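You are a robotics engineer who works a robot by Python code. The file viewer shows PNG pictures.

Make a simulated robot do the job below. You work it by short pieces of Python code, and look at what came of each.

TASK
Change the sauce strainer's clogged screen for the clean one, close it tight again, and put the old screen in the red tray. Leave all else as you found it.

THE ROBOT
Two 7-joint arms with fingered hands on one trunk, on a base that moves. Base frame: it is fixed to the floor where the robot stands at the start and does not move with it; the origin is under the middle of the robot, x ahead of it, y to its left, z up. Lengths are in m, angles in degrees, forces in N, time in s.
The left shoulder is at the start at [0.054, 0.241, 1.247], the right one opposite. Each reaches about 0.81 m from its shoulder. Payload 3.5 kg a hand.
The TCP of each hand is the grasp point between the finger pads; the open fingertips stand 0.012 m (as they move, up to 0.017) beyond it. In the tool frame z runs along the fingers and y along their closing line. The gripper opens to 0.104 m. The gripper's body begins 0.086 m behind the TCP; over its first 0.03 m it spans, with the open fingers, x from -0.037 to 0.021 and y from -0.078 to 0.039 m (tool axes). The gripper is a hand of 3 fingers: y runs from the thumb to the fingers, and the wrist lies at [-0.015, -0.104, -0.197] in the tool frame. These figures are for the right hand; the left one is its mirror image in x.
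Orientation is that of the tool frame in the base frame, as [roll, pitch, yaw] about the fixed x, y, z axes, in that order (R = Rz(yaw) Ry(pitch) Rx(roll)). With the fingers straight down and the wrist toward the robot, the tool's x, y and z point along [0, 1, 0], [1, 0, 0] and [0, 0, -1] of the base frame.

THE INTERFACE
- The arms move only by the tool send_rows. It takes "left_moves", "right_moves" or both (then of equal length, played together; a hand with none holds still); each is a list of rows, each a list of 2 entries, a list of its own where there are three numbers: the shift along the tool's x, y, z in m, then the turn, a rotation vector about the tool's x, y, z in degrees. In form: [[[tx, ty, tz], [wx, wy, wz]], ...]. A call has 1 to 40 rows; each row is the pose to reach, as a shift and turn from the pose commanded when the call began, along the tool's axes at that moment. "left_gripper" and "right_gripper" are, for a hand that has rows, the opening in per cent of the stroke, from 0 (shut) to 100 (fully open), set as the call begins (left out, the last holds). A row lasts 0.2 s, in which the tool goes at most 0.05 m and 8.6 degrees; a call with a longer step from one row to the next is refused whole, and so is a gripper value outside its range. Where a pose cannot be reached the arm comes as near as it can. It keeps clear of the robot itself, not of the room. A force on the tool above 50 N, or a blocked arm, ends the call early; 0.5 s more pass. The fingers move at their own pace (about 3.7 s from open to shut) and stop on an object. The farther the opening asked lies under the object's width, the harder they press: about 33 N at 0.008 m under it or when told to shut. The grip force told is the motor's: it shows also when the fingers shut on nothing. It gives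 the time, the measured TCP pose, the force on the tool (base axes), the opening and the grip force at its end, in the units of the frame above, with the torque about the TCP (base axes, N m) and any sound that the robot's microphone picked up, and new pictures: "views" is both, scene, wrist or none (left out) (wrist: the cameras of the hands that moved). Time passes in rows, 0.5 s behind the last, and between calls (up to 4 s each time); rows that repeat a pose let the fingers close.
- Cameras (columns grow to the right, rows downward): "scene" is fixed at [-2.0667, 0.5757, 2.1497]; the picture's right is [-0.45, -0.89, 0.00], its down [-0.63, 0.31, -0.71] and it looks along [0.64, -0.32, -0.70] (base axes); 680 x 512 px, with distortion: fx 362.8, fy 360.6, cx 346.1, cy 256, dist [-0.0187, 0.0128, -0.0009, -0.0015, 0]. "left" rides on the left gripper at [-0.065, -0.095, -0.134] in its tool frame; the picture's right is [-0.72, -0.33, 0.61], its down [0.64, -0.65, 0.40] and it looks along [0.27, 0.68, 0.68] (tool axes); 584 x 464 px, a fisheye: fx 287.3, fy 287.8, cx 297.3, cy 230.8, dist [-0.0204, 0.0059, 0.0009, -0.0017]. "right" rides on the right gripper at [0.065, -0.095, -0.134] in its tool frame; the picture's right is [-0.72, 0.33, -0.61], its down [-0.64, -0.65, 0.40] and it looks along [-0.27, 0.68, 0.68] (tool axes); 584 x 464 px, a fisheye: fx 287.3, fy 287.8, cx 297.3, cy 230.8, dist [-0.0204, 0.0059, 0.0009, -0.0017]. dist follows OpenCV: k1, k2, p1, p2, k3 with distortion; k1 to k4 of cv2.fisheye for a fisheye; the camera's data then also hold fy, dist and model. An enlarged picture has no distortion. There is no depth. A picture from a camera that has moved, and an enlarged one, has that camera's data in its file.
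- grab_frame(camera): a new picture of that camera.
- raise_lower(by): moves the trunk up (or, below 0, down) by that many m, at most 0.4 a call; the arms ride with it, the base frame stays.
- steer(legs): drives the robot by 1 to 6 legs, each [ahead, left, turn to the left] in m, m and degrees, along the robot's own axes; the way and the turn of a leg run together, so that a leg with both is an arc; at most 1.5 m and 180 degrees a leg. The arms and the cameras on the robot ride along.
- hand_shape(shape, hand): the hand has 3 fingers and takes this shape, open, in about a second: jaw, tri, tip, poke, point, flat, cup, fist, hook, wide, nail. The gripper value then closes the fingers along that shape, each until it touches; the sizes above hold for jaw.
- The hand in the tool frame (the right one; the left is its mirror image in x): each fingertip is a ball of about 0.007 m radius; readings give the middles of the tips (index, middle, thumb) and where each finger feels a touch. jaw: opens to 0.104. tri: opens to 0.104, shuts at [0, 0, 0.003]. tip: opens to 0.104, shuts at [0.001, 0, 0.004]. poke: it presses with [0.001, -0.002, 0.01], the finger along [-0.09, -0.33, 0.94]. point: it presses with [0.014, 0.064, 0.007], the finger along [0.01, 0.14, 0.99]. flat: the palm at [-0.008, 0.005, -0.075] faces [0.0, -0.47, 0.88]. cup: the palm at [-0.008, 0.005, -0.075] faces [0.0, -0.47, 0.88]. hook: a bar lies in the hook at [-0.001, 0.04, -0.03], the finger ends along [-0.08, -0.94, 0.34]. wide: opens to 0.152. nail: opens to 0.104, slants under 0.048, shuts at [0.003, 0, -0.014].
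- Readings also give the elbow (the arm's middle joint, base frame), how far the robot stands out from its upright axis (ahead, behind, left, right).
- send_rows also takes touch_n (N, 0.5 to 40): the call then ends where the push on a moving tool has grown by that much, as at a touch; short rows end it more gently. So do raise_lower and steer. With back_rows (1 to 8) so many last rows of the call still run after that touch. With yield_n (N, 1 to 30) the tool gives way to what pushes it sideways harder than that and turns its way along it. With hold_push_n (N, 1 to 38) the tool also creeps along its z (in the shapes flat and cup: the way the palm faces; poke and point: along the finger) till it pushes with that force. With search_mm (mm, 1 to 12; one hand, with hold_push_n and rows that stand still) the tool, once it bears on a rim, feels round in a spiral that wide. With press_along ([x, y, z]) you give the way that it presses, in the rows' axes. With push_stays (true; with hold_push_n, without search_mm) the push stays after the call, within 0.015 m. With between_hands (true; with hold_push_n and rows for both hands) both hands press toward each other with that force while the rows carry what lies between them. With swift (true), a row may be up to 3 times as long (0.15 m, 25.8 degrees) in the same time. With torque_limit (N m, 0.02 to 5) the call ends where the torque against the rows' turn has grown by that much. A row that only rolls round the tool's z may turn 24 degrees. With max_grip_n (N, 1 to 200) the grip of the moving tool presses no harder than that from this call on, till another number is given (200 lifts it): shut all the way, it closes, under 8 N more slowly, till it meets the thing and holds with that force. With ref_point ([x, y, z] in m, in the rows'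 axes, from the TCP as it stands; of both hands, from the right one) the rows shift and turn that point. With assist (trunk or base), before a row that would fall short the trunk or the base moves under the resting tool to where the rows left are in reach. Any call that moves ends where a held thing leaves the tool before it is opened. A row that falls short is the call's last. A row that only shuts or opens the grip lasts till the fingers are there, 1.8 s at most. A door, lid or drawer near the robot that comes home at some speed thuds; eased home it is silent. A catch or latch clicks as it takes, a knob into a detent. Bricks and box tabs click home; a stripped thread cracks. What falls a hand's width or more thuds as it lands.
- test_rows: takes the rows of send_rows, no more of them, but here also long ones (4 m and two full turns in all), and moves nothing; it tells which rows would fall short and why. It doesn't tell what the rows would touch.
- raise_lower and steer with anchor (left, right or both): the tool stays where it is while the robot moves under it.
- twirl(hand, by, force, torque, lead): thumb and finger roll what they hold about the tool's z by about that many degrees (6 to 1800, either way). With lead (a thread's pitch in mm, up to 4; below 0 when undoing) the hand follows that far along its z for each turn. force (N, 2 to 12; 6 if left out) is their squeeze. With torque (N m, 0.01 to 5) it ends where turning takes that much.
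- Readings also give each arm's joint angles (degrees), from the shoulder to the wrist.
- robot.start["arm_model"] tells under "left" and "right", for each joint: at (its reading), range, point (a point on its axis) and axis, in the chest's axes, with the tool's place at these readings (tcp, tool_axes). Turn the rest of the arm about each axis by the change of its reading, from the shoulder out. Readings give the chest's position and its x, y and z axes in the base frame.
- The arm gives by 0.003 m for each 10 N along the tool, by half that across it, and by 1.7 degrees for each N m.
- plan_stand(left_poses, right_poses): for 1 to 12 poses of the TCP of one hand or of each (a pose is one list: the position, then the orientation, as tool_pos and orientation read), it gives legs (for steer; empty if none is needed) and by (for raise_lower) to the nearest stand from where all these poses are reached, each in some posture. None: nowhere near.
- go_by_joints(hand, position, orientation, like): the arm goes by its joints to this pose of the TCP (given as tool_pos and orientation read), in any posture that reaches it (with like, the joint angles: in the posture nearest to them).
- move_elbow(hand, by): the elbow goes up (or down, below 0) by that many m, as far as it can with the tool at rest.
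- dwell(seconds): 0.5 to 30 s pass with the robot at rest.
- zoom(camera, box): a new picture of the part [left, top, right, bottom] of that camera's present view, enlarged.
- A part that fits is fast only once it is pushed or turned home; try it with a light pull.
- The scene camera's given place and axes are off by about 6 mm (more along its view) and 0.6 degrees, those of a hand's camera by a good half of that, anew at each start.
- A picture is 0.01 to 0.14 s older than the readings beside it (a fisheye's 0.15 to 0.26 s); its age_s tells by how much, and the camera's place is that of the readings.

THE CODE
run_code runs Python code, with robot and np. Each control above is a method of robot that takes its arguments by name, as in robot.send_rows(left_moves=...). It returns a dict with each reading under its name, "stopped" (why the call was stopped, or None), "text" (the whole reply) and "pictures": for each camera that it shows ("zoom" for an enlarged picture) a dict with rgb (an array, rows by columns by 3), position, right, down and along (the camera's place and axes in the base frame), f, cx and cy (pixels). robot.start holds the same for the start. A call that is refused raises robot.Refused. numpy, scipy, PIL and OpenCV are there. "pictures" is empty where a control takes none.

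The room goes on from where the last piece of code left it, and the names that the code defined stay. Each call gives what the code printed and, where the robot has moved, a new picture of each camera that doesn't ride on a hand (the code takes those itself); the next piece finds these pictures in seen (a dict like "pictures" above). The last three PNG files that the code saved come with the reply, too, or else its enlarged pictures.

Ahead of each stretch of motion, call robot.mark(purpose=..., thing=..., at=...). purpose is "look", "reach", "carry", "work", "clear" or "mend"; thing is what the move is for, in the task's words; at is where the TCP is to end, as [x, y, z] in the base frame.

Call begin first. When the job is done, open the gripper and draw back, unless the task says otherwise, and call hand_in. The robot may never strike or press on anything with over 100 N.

Request:
begin()

```text
The code runs in /workdir/runs/start0.
t: 0.0
left_tool_pos: [0.5226, 0.1997, 1.1322]
left_orientation: [-180.0, 0.0, 90.0]
left_contact_force: [0.2, -0.3, 0.2]
left_moment: [-0.01, -0.02, 0.01]
left_finger_gap: 0.1038
left_grip_force: 0.0
left_shape: jaw
left_fingertips: [[-0.0058, 0.0584, 0.0036], [0.0114, 0.0593, 0.0042], [-0.0005, -0.0589, 0.0019]]
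left_joint angles: [63.5, 25.9, -27.8, 111.3, 35.6, -115.0, 37.3]
left_elbow: [0.3062, 0.3618, 1.1224]
right_tool_pos: [0.5112, -0.1677, 1.1319]
right_orientation: [-180.0, -0.1, 90.0]
right_contact_force: [1.0, -0.1, 0.8]
right_moment: [0.0, 0.01, 0.01]
right_finger_gap: 0.1037
right_grip_force: 0.0
right_shape: jaw
right_fingertips: [[0.0056, 0.0584, 0.0023], [-0.0108, 0.0582, 0.0041], [-0.0001, -0.0591, 0.002]]
right_joint angles: [66.8, 26.0, -35.1, 113.5, 38.5, -115.1, 45.7]
right_elbow: [0.3101, -0.3572, 1.1352]
trunk travel left (down, up): [-0.343, 0.411]
robot x, y, heading: [-0.0005, -0.0036, -0.2]
stands out: [0.6, 0.24, 0.431, 0.43]
chest position: [0.0342, 0.0006, 1.2489]
chest axes: [[0.9954, 0.0, -0.0958], [0.0, 1.0, 0.0], [0.0958, 0.0, 0.9954]]
at 0 s; pictures: scene
```

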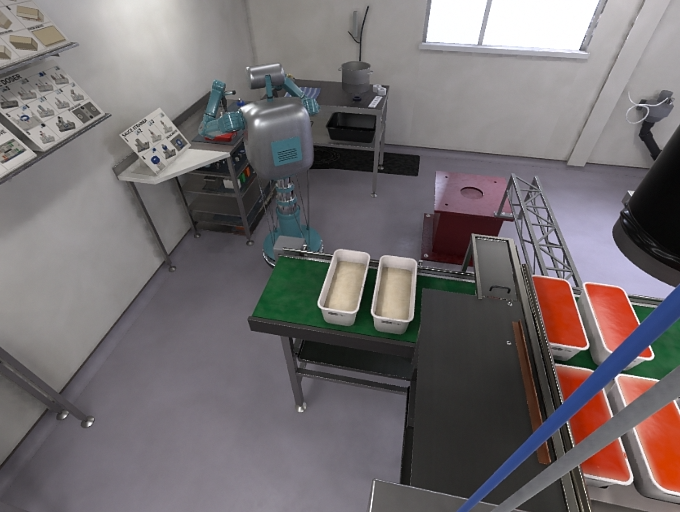

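```python
from PIL import Image
import json
def save(p,name):
    Image.fromarray(p['rgb']).save(name)
l=robot.grab_frame(camera='left'); r=robot.grab_frame(camera='right')
print(l['text']); print(r['text'])
save(l['pictures']['left'],'l.png'); save(r['pictures']['right'],'r.png')
z=robot.zoom(camera='scene',box=[110,95,210,180]); save(z['pictures']['zoom'],'z.png')
print({k:v for k,v in l['pictures']['left'].items() if k!='rgb'})
print({k:v for k,v in z['pictures']['zoom'].items() if k!='rgb'})
print(robot.start.keys())
print(robot.start['arm_model'])
```

```text
taken
taken
{'position': array([0.4304, 0.1344, 1.268 ]), 'right': array([-0.3267, -0.7191, -0.6133]), 'down': array([-0.6525,  0.6411, -0.4041]), 'along': array([ 0.6837,  0.2682, -0.6787]), 'f': 287.3, 'cx': 297.3, 'cy': 230.8, 'fy': 287.8, 'dist': array([-0.0204,  0.0059,  0.0009, -0.0017]), 'model': 'fisheye', 'age_s': 0.185}
{'position': array([-2.0667,  0.5757,  2.1497]), 'right': array([-0.4473, -0.8944,  0.    ]), 'down': array([-0.6253,  0.3128, -0.7149]), 'along': array([ 0.6394, -0.3198, -0.6992]), 'f': 2168.3, 'cx': 1454.2, 'cy': 970.5, 'age_s': 0.081}
dict_keys(['stopped', 'text', 't', 'left_tool_pos', 'left_orientation', 'left_contact_force', 'left_moment', 'left_finger_gap', 'left_grip_force', 'left_shape', 'left_fingertips', 'left_joint angles', 'left_elbow', 'right_tool_pos', 'right_orientation', 'right_contact_force', 'right_moment', 'right_finger_gap', 'right_grip_force', 'right_shape', 'right_fingertips', 'right_joint angles', 'right_elbow', 'trunk travel left (down, up)', 'robot x, y, heading', 'stands out', 'chest position', 'chest axes', 'pictures', 'arm_model'])
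{'left': {'at': [63.52, 25.88, -27.83, 111.27, 35.63, -115.02, 37.35], 'range': [[-66.0, 170.0], [-23.0, 147.0], [-147.0, 147.0], [2.0, 144.0], [-164.0, 164.0], [-115.0, 115.0], [-172.0, 172.0]], 'point': [[0.02, 0.1735, 0.0], [0.02, 0.2405, 0.0], [0.0929, 0.28, -0.0363], [0.2795, 0.3601, -0.1009], [0.3289, 0.3184, -0.0332], [0.3753, 0.2144, 0.118], [0.4125, 0.2144, 0.0774]], 'axis': [[0.0, -1.0, 0.0], [0.4459, 0.0, 0.8951], [-0.8053, -0.4365, 0.4012], [0.1374, -0.7956, -0.59], [-0.2454, 0.5498, -0.7985], [-0.4473, -0.7949, -0.4099], [-0.6755, 0.0, 0.7373]], 'slides': [False, False, False, False, False, False, False], 'tcp': [0.4982, 0.1993, -0.0683], 'tool_axes': [[0.0, 1.0, 0.0001], [0.9954, 0.0, 0.0957], [0.0957, 0.0001, -0.9954]]}, 'right': {'at': [66.76, 26.02, -35.11, 113.51, 38.5, -115.1, 45.73], 'range': [[-66.0, 170.0], [-23.0, 147.0], [-147.0, 147.0], [2.0, 144.0], [-164.0, 164.0], [-115.0, 115.0], [-172.0, 172.0]], 'point': [[0.02, -0.1735, 0.0], [0.02, -0.2405, 0.0], [0.0947, -0.2802, -0.0321], [0.285, -0.358, -0.0882], [0.3291, -0.3058, -0.0242], [0.363, -0.183, 0.1158], [0.4001, -0.183, 0.0752]], 'axis': [[0.0, -1.0, 0.0], [-0.3945, 0.0, -0.9189], [0.8257, -0.4387, -0.3545], [-0.1029, -0.7351, 0.6701], [0.1792, 0.6489, 0.7394], [0.5286, -0.6974, 0.4839], [0.6753, 0.0001, -0.7375]], 'slides': [False, False, False, False, False, False, False], 'tcp': [0.4858, -0.1679, -0.0706], 'tool_axes': [[-0.0006, 1.0, -0.0005], [0.9954, 0.0007, 0.0955], [0.0955, -0.0004, -0.9954]]}}
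at 0 s; pictures: l.png, r.png, z.png
```

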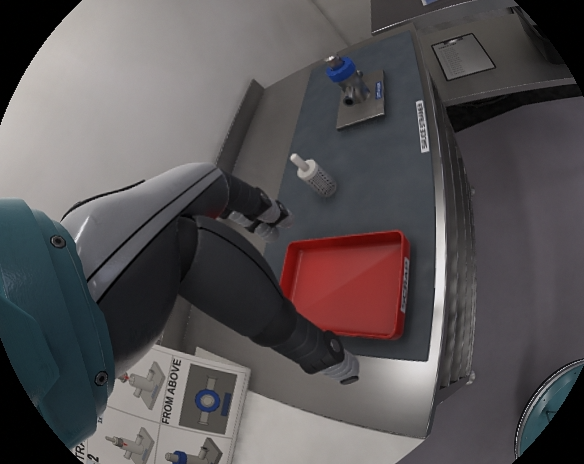

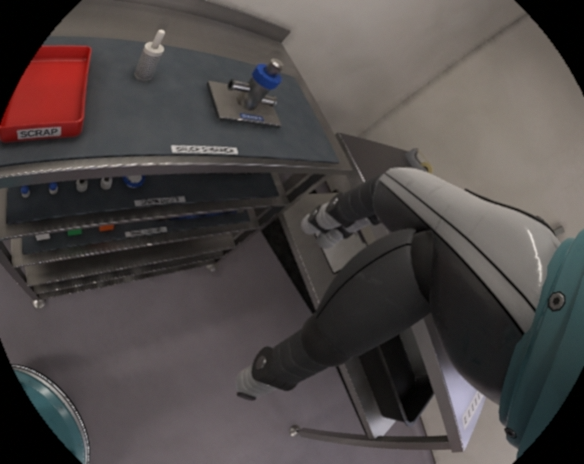

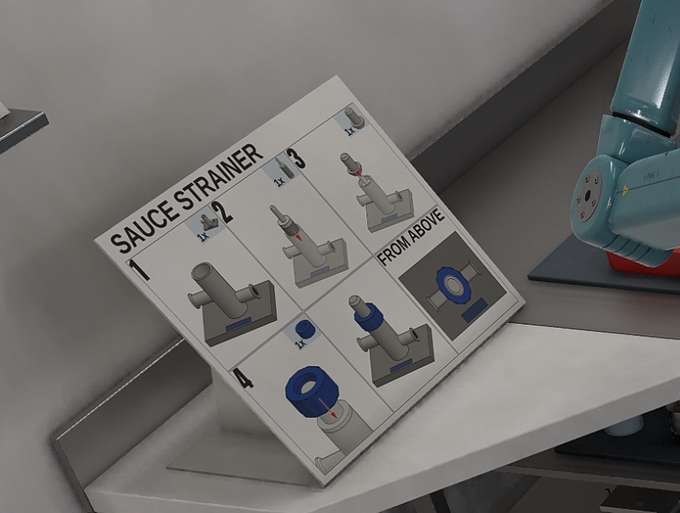

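```python
z=robot.zoom(camera='scene',box=[135,105,185,145]); save(z['pictures']['zoom'],'z1.png')
z=robot.zoom(camera='left',box=[310,40,410,140]); save(z['pictures']['zoom'],'z2.png'); zl=z['pictures']['zoom']
z=robot.zoom(camera='right',box=[195,45,295,135]); save(z['pictures']['zoom'],'z3.png'); zr=z['pictures']['zoom']
for zz in (zl,zr): print({k:v for k,v in zz.items() if k!='rgb'}, zz['rgb'].shape)
```

```text
{'position': array([0.4304, 0.1344, 1.268 ]), 'right': array([-0.3267, -0.7191, -0.6133]), 'down': array([-0.6525,  0.6411, -0.4041]), 'along': array([ 0.6837,  0.2682, -0.6787]), 'f': 1120.9, 'cx': -15.1, 'cy': 950.6, 'age_s': 0.185} (584, 584, 3)
{'position': array([ 0.416 , -0.1035,  1.2651]), 'right': array([ 0.3264, -0.7188,  0.6138]), 'down': array([-0.6521, -0.6413, -0.4043]), 'along': array([ 0.6843, -0.2683, -0.6782]), 'f': 1269.4, 'cx': 579.4, 'cy': 1023.6, 'age_s': 0.208} (584, 584, 3)
at 0 s; pictures: z1.png, z2.png, z3.png
```

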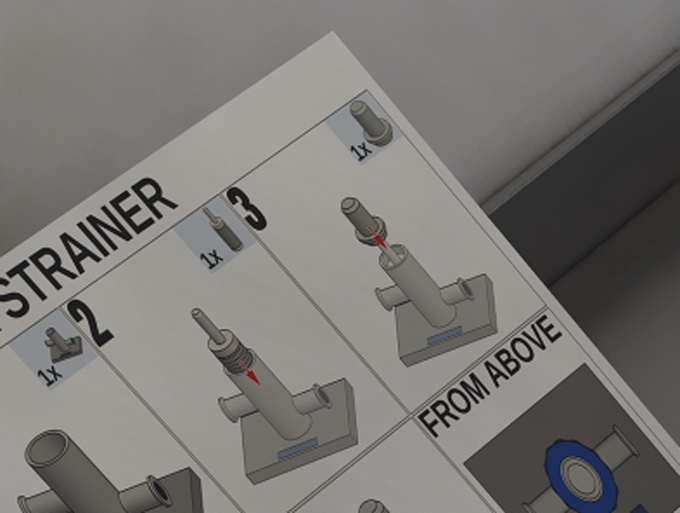

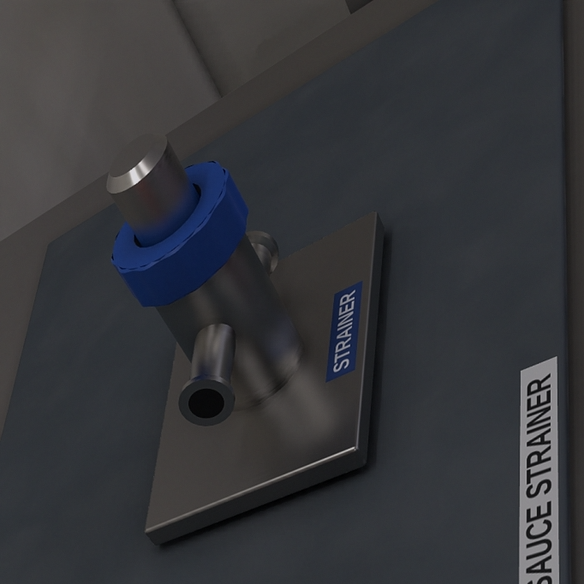

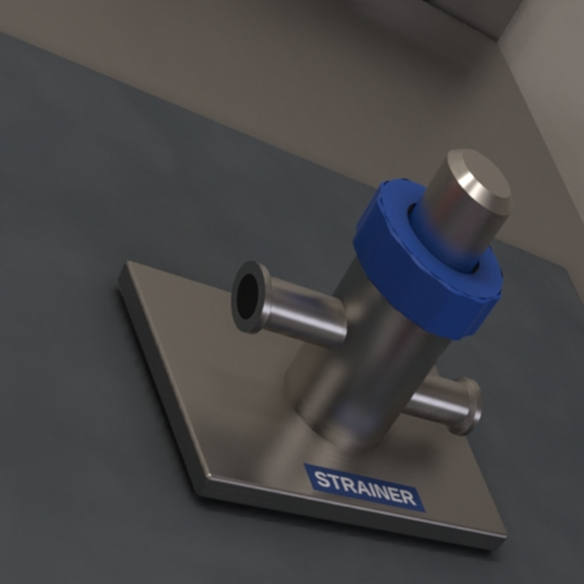

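```python
z=robot.zoom(camera='scene',box=[140,135,190,175]); save(z['pictures']['zoom'],'z1.png')
z=robot.zoom(camera='left',box=[275,140,345,210]); save(z['pictures']['zoom'],'z2.png'); sl=z['pictures']['zoom']
z=robot.zoom(camera='right',box=[115,20,185,90]); save(z['pictures']['zoom'],'z3.png'); sr=z['pictures']['zoom']
for zz in (sl,sr): print({k:v for k,v in zz.items() if k!='rgb'}, zz['rgb'].shape)
```

```text
{'position': array([0.4304, 0.1344, 1.268 ]), 'right': array([-0.3267, -0.7191, -0.6133]), 'down': array([-0.6525,  0.6411, -0.4041]), 'along': array([ 0.6837,  0.2682, -0.6787]), 'f': 2178.6, 'cx': 190.5, 'cy': 730.6, 'age_s': 0.185} (584, 584, 3)
{'position': array([ 0.416 , -0.1035,  1.2651]), 'right': array([ 0.3264, -0.7188,  0.6138]), 'down': array([-0.6521, -0.6413, -0.4043]), 'along': array([ 0.6843, -0.2683, -0.6782]), 'f': 1032.8, 'cx': 1035.3, 'cy': 1173.0, 'age_s': 0.208} (584, 584, 3)
at 0 s; pictures: z1.png, z2.png, z3.png
```

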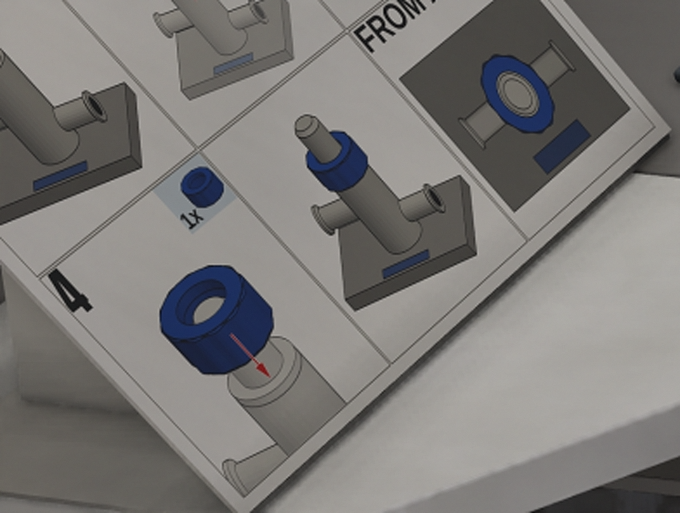

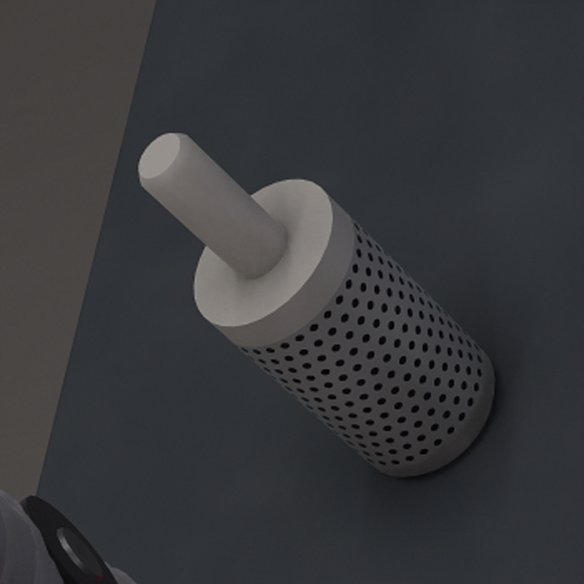

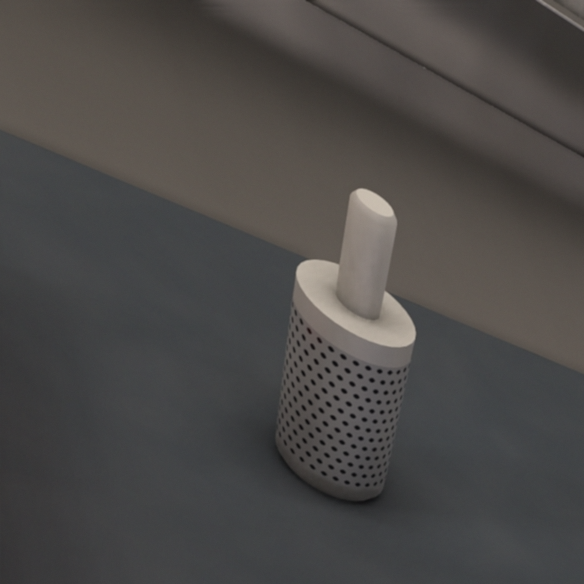

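```python
import cv2
from scipy.spatial.transform import Rotation as Rot
def ray(p,u,v):
    if p.get('model')=='fisheye':
        K=np.array([[p['f'],0,p['cx']],[0,p['fy'],p['cy']],[0,0,1]])
        x,y=cv2.fisheye.undistortPoints(np.array([[[u,v]]],float),K,np.array(p['dist'],float))[0,0]
    else:
        x=(u-p['cx'])/p['f']; y=(v-p['cy'])/p.get('fy',p['f'])
    d=x*np.array(p['right'])+y*np.array(p['down'])+np.array(p['along'])
    return np.array(p['position']),d/np.linalg.norm(d)
def tri(*rs):
    A=np.zeros((3,3));b=np.zeros(3)
    for o,d in rs:
        M=np.eye(3)-np.outer(d,d);A+=M;b+=M@o
    X=np.linalg.solve(A,b)
    return X,[float(np.linalg.norm(np.cross(X-o,d))) for o,d in rs]
def onz(p,u,v,z):
    o,d=ray(p,u,v); return o+d*(z-o[2])/d[2]
def proj(p,X):
    X=np.atleast_2d(X)-np.array(p['position'])
    c=np.stack([X@np.array(p['right']),X@np.array(p['down']),X@np.array(p['along'])],1)
    if p.get('model')=='fisheye':
        K=np.array([[p['f'],0,p['cx']],[0,p['fy'],p['cy']],[0,0,1]])
        return cv2.fisheye.projectPoints(c[None].astype(float),np.zeros(3),np.zeros(3),K,np.array(p['dist'],float))[0][0]
    return np.stack([p['f']*c[:,0]/c[:,2]+p['cx'],p.get('fy',p['f'])*c[:,1]/c[:,2]+p['cy']],1)
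np.set_printoptions(precision=4,suppress=True)
for n,a,b in [('captop',(137,157),(487,174)),('plate LF',(357,449),(208,476)),('plate RF',(377,213),(503,533)),('plate LB',(146,529),(128,262))]:
    print(n,tri(ray(zl,*a),ray(zr,*b)))
for n,a,b in [('stemtop',(159,156),(373,203)),('bodytop',(263,253),(356,303))]:
    print(n,tri(ray(sl,*a),ray(sr,*b)))
L0=l['pictures']['left'];R0=r['pictures']['right']
z=robot.zoom(camera='left',box=[265,215,445,365]); save(z['pictures']['zoom'],'z2.png'); tl=z['pictures']['zoom']
z=robot.zoom(camera='right',box=[0,30,130,170]); save(z['pictures']['zoom'],'z3.png'); tr=z['pictures']['zoom']
z=robot.zoom(camera='scene',box=[170,50,350,260]); save(z['pictures']['zoom'],'z1.png')
```

```text
captop (array([0.9509, 0.0006, 1.0438]), [0.0006625865567991391, 0.0006625865567990844])
plate LF (array([0.858 , 0.0072, 0.9201]), [0.0016363891158656773, 0.0016363891158655405])
plate RF (array([ 0.9819, -0.0895,  0.9209]), [0.0006530546991885602, 0.0006530546991883937])
plate LB (array([0.9213, 0.0919, 0.9233]), [0.002111208478617057, 0.0021112084786168946])
stemtop (array([0.8089, 0.1828, 1.0176]), [0.0021901606519718897, 0.002190160651972006])
bodytop (array([0.8091, 0.1828, 0.9818]), [0.002223376209733383, 0.002223376209733095])
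at 0 s; pictures: z2.png, z3.png, z1.png
```

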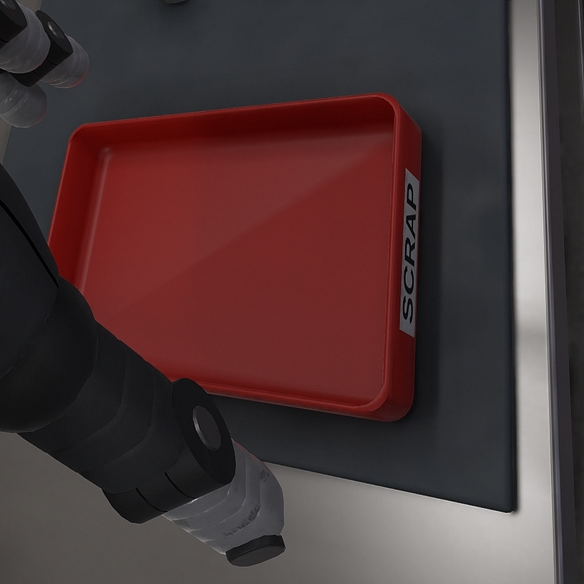

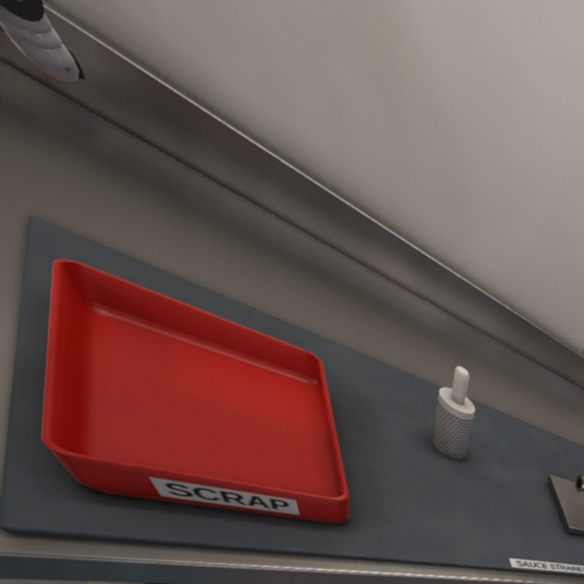

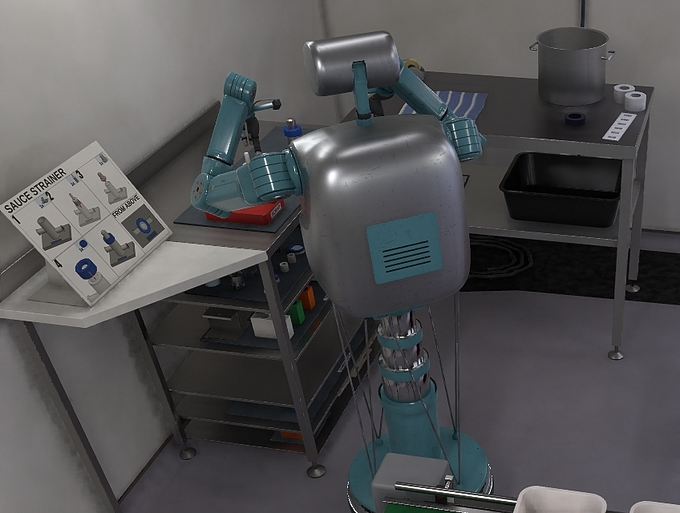

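```python
for n,a,b in [('tray FR',(393,98),(346,498)),('tray FL',(378,410),(44,441)),('tray BR',(75,128),(319,357)),('mat FL',(515,512),(3,529))]:
    print(n,tri(ray(tl,*a),ray(tr,*b)))
def ortho(p,z,x0,x1,y0,y1,res):
    xs=np.arange(x1,x0,-res); ys=np.arange(y1,y0,-res)
    X,Y=np.meshgrid(xs,ys,indexing='ij')
    P=np.stack([X.ravel(),Y.ravel(),np.full(X.size,z)],1)
    uv=proj(p,P).reshape(X.shape+(2,)).astype(np.float32)
    front=((P-np.array(p['position']))@np.array(p['along'])>0).reshape(X.shape)
    im=cv2.remap(p['rgb'],uv[...,0],uv[...,1],cv2.INTER_LINEAR)
    im[~front]=0
    return np.ascontiguousarray(im)
def grid(im,x0,x1,y0,y1,res,step):
    for x in np.arange(np.ceil(x0/step)*step,x1,step):
        r_=int(round((x1-x)/res)); cv2.line(im,(0,r_),(im.shape[1],r_),(0,160,0),1); cv2.putText(im,'%.2f'%x,(0,r_),0,0.4,(255,255,0))
    for y in np.arange(np.ceil(y0/step)*step,y1,step):
        c=int(round((y1-y)/res)); cv2.line(im,(c,0),(c,im.shape[0]),(0,160,0),1); cv2.putText(im,'%.2f'%y,(c,12),0,0.4,(255,255,0))
    return im
b=(0.1,1.7,-0.9,0.9,0.002)
Image.fromarray(grid(ortho(L0,0.908,*b),*b,0.2)).save('o1.png')
Image.fromarray(grid(ortho(R0,0.908,*b),*b,0.2)).save('o2.png')
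b=(-0.3,1.7,-1.1,0.9,0.0025)
Image.fromarray(grid(ortho(R0,0.0,*b),*b,0.2)).save('o3.png')
```

```text
tray FR (array([0.6243, 0.1337, 0.9433]), [0.0031936777529296407, 0.0031936777529294755])
tray FL (array([0.5166, 0.2143, 0.9496]), [0.004161283369388269, 0.004161283369388292])
tray BR (array([0.739 , 0.2817, 0.9478]), [0.002998544768692109, 0.002998544768692296])
mat FL (array([0.473 , 0.201 , 0.9059]), [0.0047490841583807735, 0.004749084158380782])
at 0 s; pictures: o1.png, o2.png, o3.png
```

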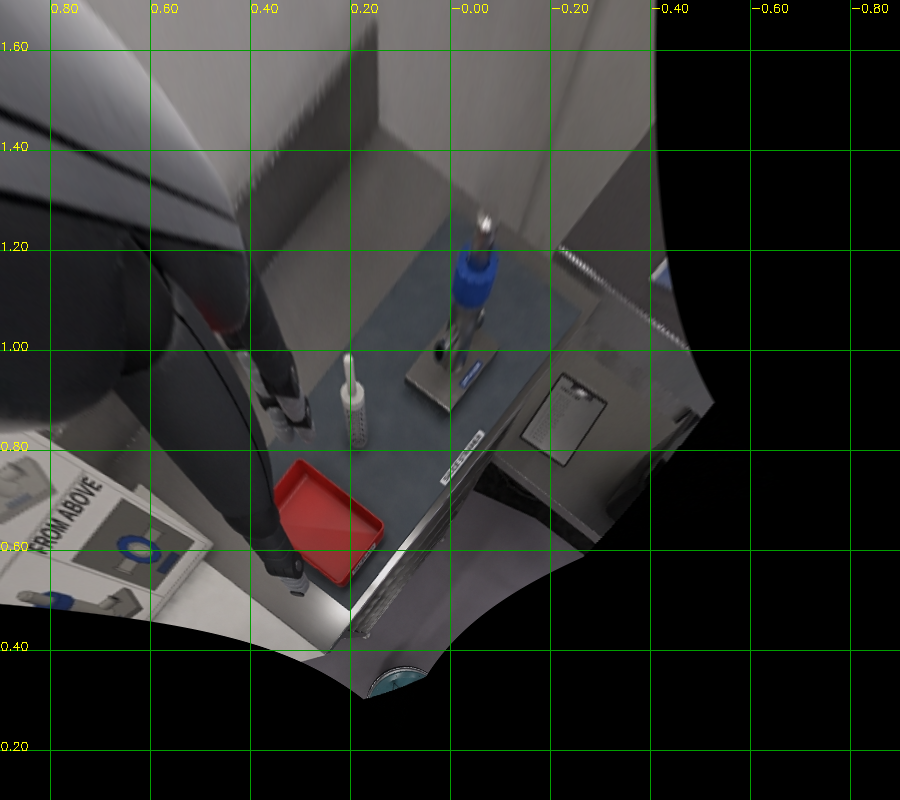

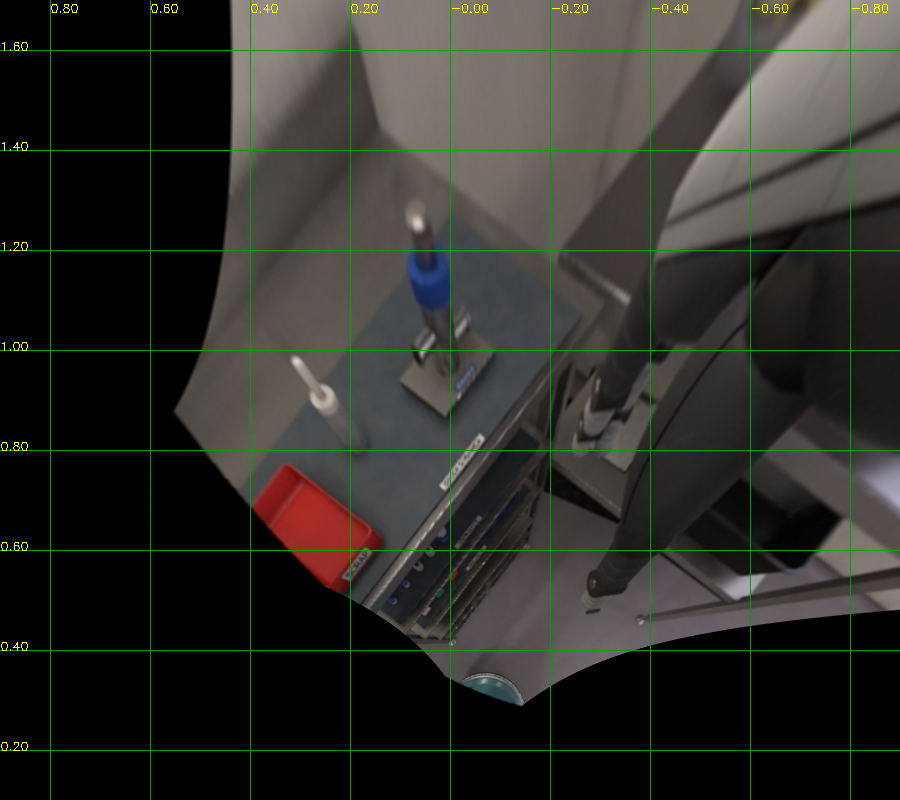

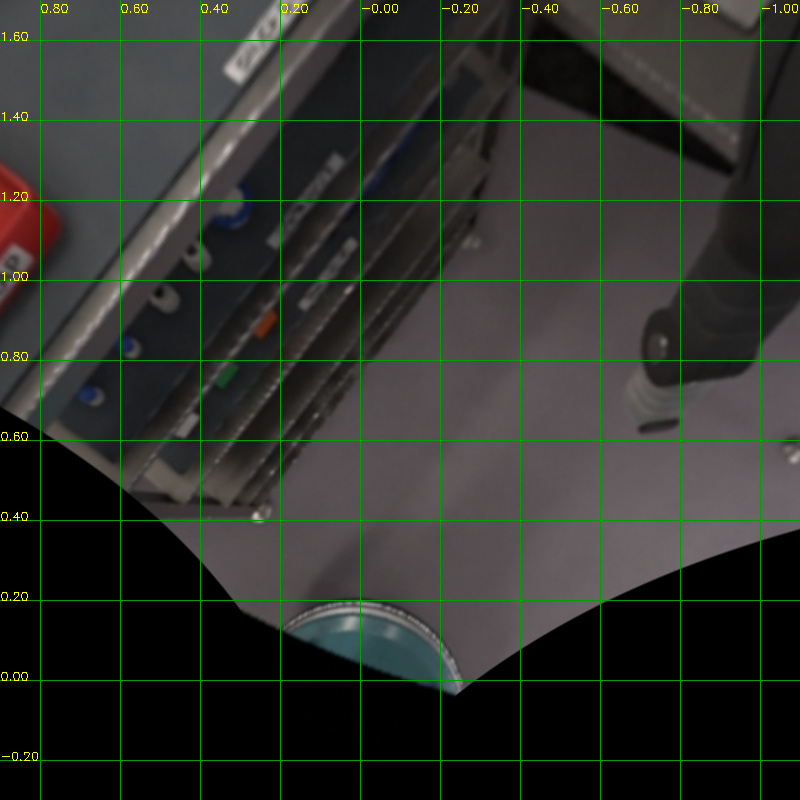

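```python
from scipy.optimize import least_squares
AM=robot.start['arm_model']
def fk(hand,q):
    m=AM[hand]; R=np.eye(3); t=np.zeros(3); pts=[]
    for i in range(7):
        a=np.array(m['axis'][i]); a/=np.linalg.norm(a); p=np.array(m['point'][i])
        pts.append(R@p+t)
        Ri=cv2.Rodrigues(a*np.radians(q[i]-m['at'][i]))[0]
        t=R@(p-Ri@p)+t; R=R@Ri
    return R@np.array(m['tcp'])+t, R@np.array(m['tool_axes']).T, pts
def Rdown(yaw): return Rot.from_euler('xyz',[180,0,yaw],degrees=True).as_matrix()
def ik(hand,P,Rw,cp,cR,q0):
    p=cR.T@(P-cp); R=cR.T@Rw; rg=np.array(AM[hand]['range'])
    mid=rg.mean(1); half=(rg[:,1]-rg[:,0])/2
    def f(q):
        a,b,_=fk(hand,q)
        return np.r_[(a-p)*100,cv2.Rodrigues(b@R.T)[0].ravel()*20,(q-q0)*0.002,0.05*((q-mid)/half)**3]
    s=least_squares(f,np.clip(q0,rg[:,0]+1.1,rg[:,1]-1.1),bounds=(rg[:,0]+1,rg[:,1]-1),max_nfev=60)
    return s.x,np.linalg.norm(s.fun[:6])
cR0=np.array(robot.start['chest axes']).T; cp0=np.array(robot.start['chest position'])
for up in (0.1,0.2,0.3):
  for P in ([0.48,-0.15,1.0],[0.54,-0.15,1.0]):
    out=[]
    for sg in (1,-1):
        q=np.array(AM['right']['at'])
        for d in range(0,200,15):
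            q,e=ik('right',np.array(P),Rdown(90+sg*d),cp0+[0,0,up],cR0,q)
            if e>0.05: break
            last=(sg*d,q.round(0))
            if d==0: q00=q.round(0)
        out.append(last)
    print(up,P,q00,out)
```

```text
0.1 [0.48, -0.15, 1.0] [ 38.  32. -50. 115.  17. -86.  54.] [(195, array([  78.,    7.,  -85.,   44.,   90., -113., -156.])), (-75, array([  29.,  -17.,  -18.,   89.,  -49., -114.,   76.]))]
0.1 [0.54, -0.15, 1.0] [ 44.  27. -48. 100.  19. -81.  48.] [(120, array([  71.,   13.,  -55.,   34.,   89.,  -95., -105.])), (-90, array([  48.,  -17.,  -13.,   60.,  -42., -114.,   97.]))]
0.2 [0.48, -0.15, 1.0] [ 31.  30. -54. 101.   8. -70.  56.] [(150, array([  68.,    2.,  -72.,   16.,   91.,  -96., -140.])), (-135, array([  54.,  -17.,   -5.,   29.,  -24., -112.,  151.]))]
0.2 [0.54, -0.15, 1.0] [ 38.  24. -52.  87.  12. -65.  50.] [(90, array([ 57.,  19., -54.,  44.,  88., -69., -84.])), (-90, array([  52.,  -10.,  -34.,   38.,  -14., -101.,  118.]))]
0.3 [0.48, -0.15, 1.0] [ 27.  24. -56.  80.   0. -52.  59.] [(90, array([ 49.,  20., -66.,  41.,  99., -55., -92.])), (-90, array([ 41., -12., -31.,  32., -23., -89., 125.]))]
0.3 [0.54, -0.15, 1.0] [ 35.  17. -54.  64.   6. -46.  52.] [(60, array([ 47.,  16., -56.,  38.,  86., -41., -67.])), (-60, array([ 44.,  -7., -45.,  32., -15., -72., 105.]))]
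at 0 s; pictures: none, as the robot has not moved
```

```python
th=np.radians(52.5); D=np.array([0.556,-0.302])
V=np.array([[np.sin(th),-(1-np.cos(th))],[1-np.cos(th),np.sin(th)]])/th
w=np.linalg.solve(V,D); print(w)
robot.mark(purpose='reach',thing="sauce strainer's blue nut",at=[1.0,0.0,1.13])
st=robot.steer(legs=[[float(w[0]),float(w[1]),52.5]]); print(st['text'])
if st['stopped'] is None:
    st=robot.raise_lower(by=0.2,anchor='both'); print(st['text'])
L1=robot.grab_frame(camera='left')['pictures']['left']; R1=robot.grab_frame(camera='right')['pictures']['right']
save(L1,'l.png'); save(R1,'r.png')
```

```text
[ 0.3782 -0.5353]
t: 3.8
left_tool_pos: [0.723, 0.2288, 1.1328]
left_orientation: [180.0, -0.1, 142.3]
left_contact_force: [-0.4, -0.2, 0.9]
left_moment: [-0.03, 0.01, 0.0]
left_finger_gap: 0.1038
left_grip_force: 0.0
left_shape: jaw
left_fingertips: [[-0.0058, 0.0584, 0.0036], [0.0114, 0.0593, 0.0042], [-0.0005, -0.0589, 0.0019]]
left_joint angles: [63.5, 25.9, -27.8, 111.3, 35.6, -115.0, 37.3]
left_elbow: [0.4583, 0.1513, 1.1224]
right_tool_pos: [1.0074, -0.0049, 1.1331]
right_orientation: [-179.9, 0.0, 142.3]
right_contact_force: [0.0, 0.3, 0.3]
right_moment: [0.03, -0.02, -0.01]
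right_finger_gap: 0.1037
right_grip_force: 0.0
right_shape: jaw
right_fingertips: [[0.0056, 0.0584, 0.0023], [-0.0108, 0.0582, 0.0041], [-0.0001, -0.0591, 0.002]]
right_joint angles: [66.8, 26.0, -35.1, 113.5, 38.5, -115.1, 45.7]
right_elbow: [1.0367, -0.281, 1.133]
trunk travel left (down, up): [-0.343, 0.411]
robot x, y, heading: [0.5615, -0.3058, 52.1]
stands out: [0.6, 0.24, 0.432, 0.429]
chest position: [0.5817, -0.2798, 1.2479]
chest axes: [[0.6084, 0.7879, -0.0955], [-0.7915, 0.6112, -0.0005], [0.058, 0.0759, 0.9954]]
cut short: leg 1
t: 7.3
left_tool_pos: [0.7234, 0.2288, 1.1321]
left_orientation: [180.0, -0.1, 142.3]
left_contact_force: [-0.1, -0.2, -0.4]
left_moment: [0.02, 0.03, -0.03]
left_finger_gap: 0.1038
left_grip_force: 0.0
left_shape: jaw
left_fingertips: [[-0.0058, 0.0584, 0.0036], [0.0114, 0.0593, 0.0042], [-0.0005, -0.0589, 0.0019]]
left_joint angles: [36.8, 28.4, -35.7, 101.2, 22.3, -83.4, 36.8]
left_elbow: [0.3936, 0.0793, 1.2403]
right_tool_pos: [1.0078, -0.0054, 1.1296]
right_orientation: [-179.8, 0.0, 142.3]
right_contact_force: [-0.1, -0.4, 0.0]
right_moment: [0.02, 0.0, 0.02]
right_finger_gap: 0.1037
right_grip_force: 0.1
right_shape: jaw
right_fingertips: [[0.0056, 0.0584, 0.0023], [-0.0108, 0.0582, 0.0041], [-0.0001, -0.0591, 0.002]]
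right_joint angles: [40.8, 29.7, -45.2, 103.4, 22.9, -84.1, 45.9]
right_elbow: [0.9881, -0.3665, 1.2538]
trunk travel left (down, up): [-0.543, 0.211]
robot x, y, heading: [0.562, -0.3058, 52.1]
stands out: [0.6, 0.24, 0.444, 0.447]
chest position: [0.565, -0.303, 1.4481]
chest axes: [[0.611, 0.7915, -0.0132], [-0.7916, 0.611, 0.0], [0.0081, 0.0104, 0.9999]]
at 7 s; pictures: scene, l.png, r.png
```

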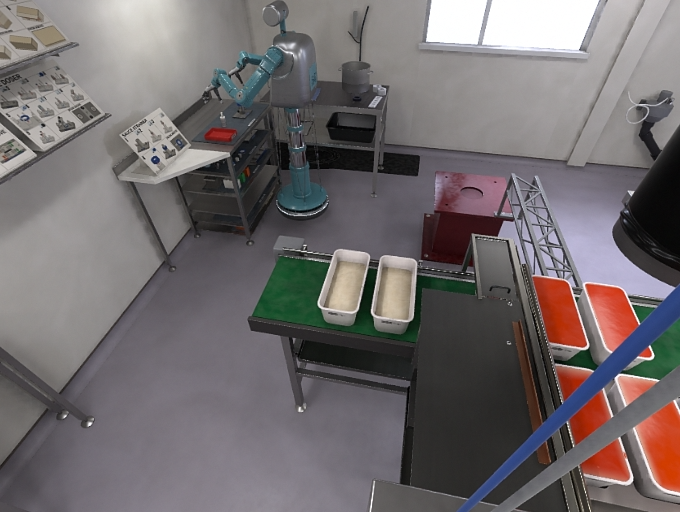

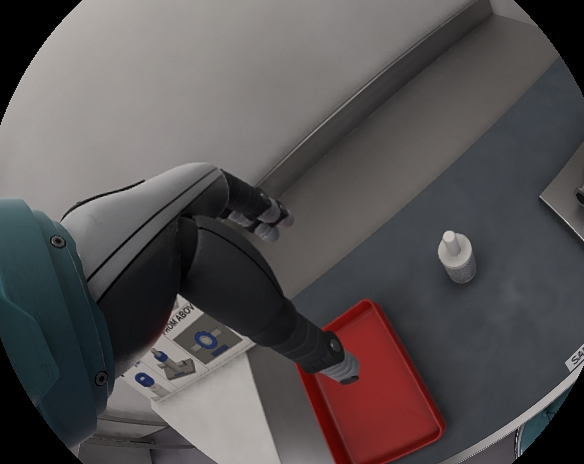

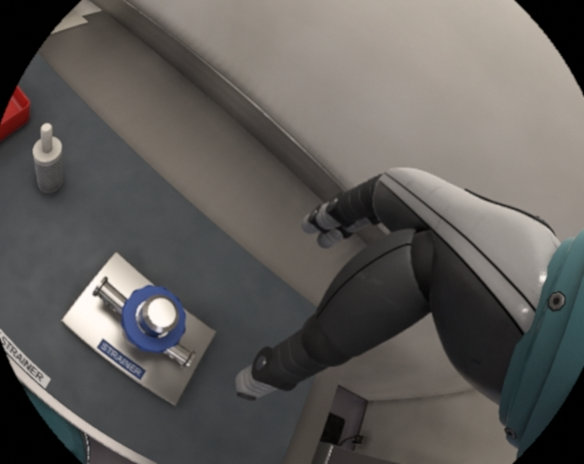

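```python
def zoom(cam,box,name=None):
    p=robot.zoom(camera=cam,box=[int(v) for v in box])['pictures']['zoom']
    if name: save(p,name)
    return p
zr1=zoom('right',[55,245,225,415],'z1.png')
zr1b=zoom('right',[112,277,196,361],'z2.png')
sl1=zoom('left',[420,220,492,292],'z3.png')
sr1=zoom('right',[8,118,88,198])
for zz in (zr1,zr1b,sl1): print({k:v for k,v in zz.items() if k!='rgb'}, zz['rgb'].shape)
```

```text
{'position': array([ 0.8969, -0.0414,  1.265 ]), 'right': array([ 0.769 , -0.1796,  0.6135]), 'down': array([ 0.1093, -0.9086, -0.4031]), 'along': array([ 0.6298,  0.377 , -0.6791]), 'f': 477.2, 'cx': 706.7, 'cy': 11.6, 'age_s': 0.203} (584, 584, 3)
{'position': array([ 0.8969, -0.0414,  1.265 ]), 'right': array([ 0.769 , -0.1796,  0.6135]), 'down': array([ 0.1093, -0.9086, -0.4031]), 'along': array([ 0.6298,  0.377 , -0.6791]), 'f': 1258.1, 'cx': 1052.5, 'cy': -184.1, 'age_s': 0.203} (584, 584, 3)
{'position': array([0.7192, 0.1144, 1.2665]), 'right': array([ 0.3701, -0.6981, -0.6129]), 'down': array([-0.9062, -0.126 , -0.4037]), 'along': array([ 0.2045,  0.7048, -0.6793]), 'f': 1561.8, 'cx': -714.5, 'cy': 123.3, 'age_s': 0.18} (584, 584, 3)
at 7 s; pictures: z1.png, z2.png, z3.png
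```

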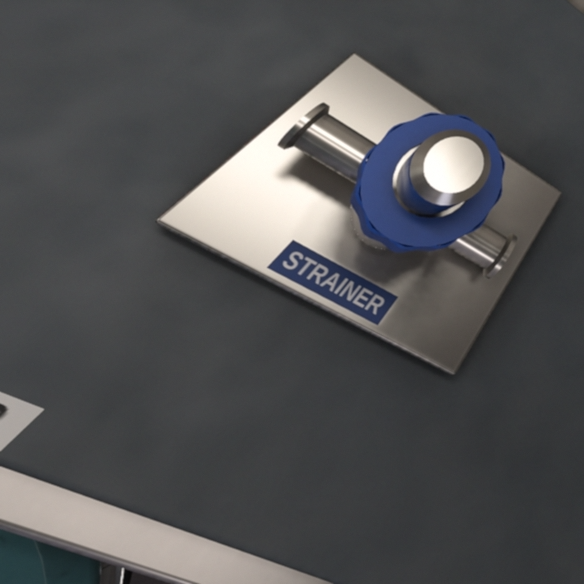

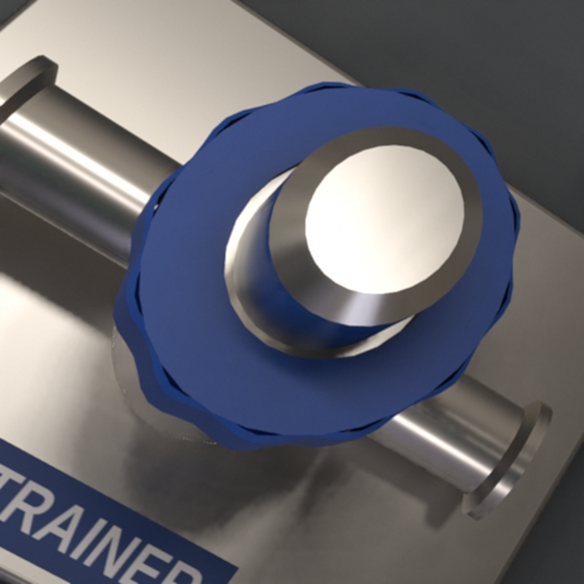

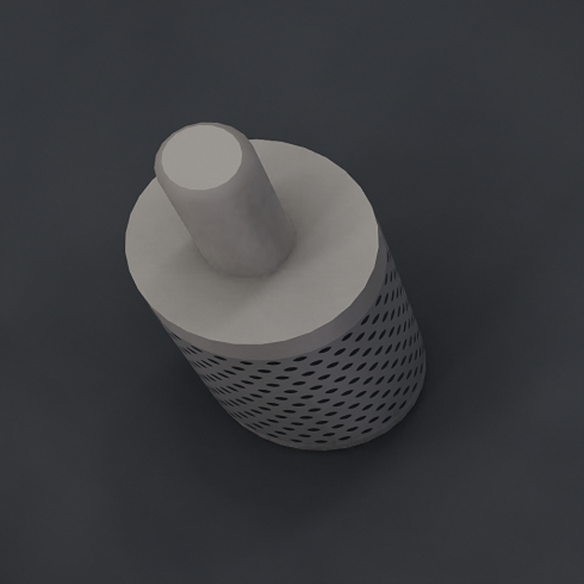

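```python
print('captop',tri(ray(zl,137,157),ray(zr,487,174),ray(zr1b,385,219)))
print('captop R only',tri(ray(zr,487,174),ray(zr1b,385,219)))
for n,a,b,c in [('plate LF',(357,449),(208,476),(158,221)),('plate RF',(377,213),(503,533),(454,374)),('plate LB',(146,529),(128,262),(354,54))]:
    print(n,tri(ray(zl,*a),ray(zr,*b),ray(zr1,*c)))
pc=np.array([onz(zr1,*c,0.921) for c in [(158,221),(454,374),(561,193),(354,54)]]); print(pc,pc.mean(0),np.linalg.norm(pc-np.roll(pc,1,0),axis=1))
print('stemtop',tri(ray(sl,159,156),ray(sr,373,203),ray(sl1,202,157)), tri(ray(sl,159,156),ray(sl1,202,157)))
print('bodytop',tri(ray(sl,263,253),ray(sr,356,303),ray(sl1,252,242)), tri(ray(sl,263,253),ray(sl1,252,242)))
def circ(p,pts,z):
    P=np.array([onz(p,u,v,z) for u,v in pts])[:,:2]
    A=np.c_[2*P,np.ones(len(P))]; s=np.linalg.lstsq(A,(P**2).sum(1),rcond=None)[0]
    r=np.sqrt(s[2]+s[0]**2+s[1]**2)
    return s[:2],round(float(r),4),round(float(np.std(np.linalg.norm(P-s[:2],axis=1))),5)
print('cap flat',circ(zr1b,[(305,228),(396,145),(464,208),(374,293),(330,175),(440,262)],1.044))
for z in (1.005,1.01,1.015):
    print('nut top',z,circ(zr1b,[(142,290),(340,88),(512,228),(300,434),(183,182),(465,365),(474,135),(185,388)],z))
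print('screen',circ(sl1,[(125,243),(255,140),(378,240),(250,344)],0.982),circ(sl1,[(162,158),(204,125),(242,156),(200,190)],1.018))
def overlay(p,cs,name):
    im=np.ascontiguousarray(p['rgb'].copy())
    t=np.linspace(0,2*np.pi,60)
    for (x,y,z,r) in cs:
        uv=proj(p,np.stack([x+r*np.cos(t),y+r*np.sin(t),np.full(60,z)],1))
        cv2.polylines(im,[(uv*16).astype(np.int32)],False,(0,255,0),1,cv2.LINE_AA,4)
    if name: Image.fromarray(im).save(name)
    return im
cs=[(0.951,0.0005,z,r) for z,r in [(1.044,0.010),(1.041,0.0135),(1.010,0.029),(0.988,0.029),(0.921,0.024)]]
Image.fromarray(np.hstack([overlay(zl,cs,None),overlay(zr,cs,None)])).save('o1.png')
cs=[(0.809,0.183,z,r) for z,r in [(1.018,0.006),(0.982,0.018),(0.91,0.018)]]
Image.fromarray(np.hstack([overlay(sl,cs,None),overlay(sr,cs,None)])).save('o2.png')
Image.fromarray(np.hstack([overlay(sl1,cs,None),overlay(sr1,cs,None)])).save('o3.png')
```

```text
captop (array([ 0.9478, -0.0017,  1.0445]), [0.0028953846276586503, 0.001988231783367868, 0.004535076069400407])
captop R only (array([ 0.9461, -0.0035,  1.0463]), [0.002983985598339039, 0.0029839855983391263])
plate LF (array([0.8528, 0.0045, 0.9234]), [0.004570730574790619, 0.0019253011069788608, 0.005567004602205528])
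plate RF (array([ 0.9773, -0.0919,  0.9238]), [0.00407504869760446, 0.0024580119078464373, 0.006278428568339319])
plate LB (array([0.9186, 0.0891, 0.924 ]), [0.004219409096383419, 0.0022259383628663405, 0.005066539409458242])
[[ 0.8514 -0.0007  0.921 ]
 [ 0.9771 -0.0986  0.921 ]
 [ 1.0442 -0.0122  0.921 ]
 [ 0.9178  0.0849  0.921 ]] [ 0.9476 -0.0067  0.921 ] [0.1084 0.1594 0.1093 0.1594]
stemtop (array([0.8146, 0.1848, 1.0145]), [0.0021497221769944215, 0.0031691182454248387, 0.0012396056087304647]) (array([0.8151, 0.1838, 1.0163]), [0.0004385274749474625, 0.00043852747494730677])
bodytop (array([0.8143, 0.1844, 0.9785]), [0.002028375422396962, 0.00318875454379858, 0.0012956254891502007]) (array([0.815 , 0.1834, 0.9802]), [0.00013941569519895737, 0.0001394156951989841])
cap flat (array([ 0.9473, -0.0058]), 0.011, 0.00021)
nut top 1.005 (array([ 0.9495, -0.005 ]), 0.0291, 0.00036)
nut top 1.01 (array([ 0.9485, -0.0057]), 0.0286, 0.00036)
nut top 1.015 (array([ 0.9475, -0.0064]), 0.028, 0.00035)
screen (array([0.8147, 0.1841]), 0.0182, 4e-05) (array([0.8145, 0.1838]), 0.0053, 1e-05)
at 7 s; pictures: o1.png, o2.png, o3.png
```

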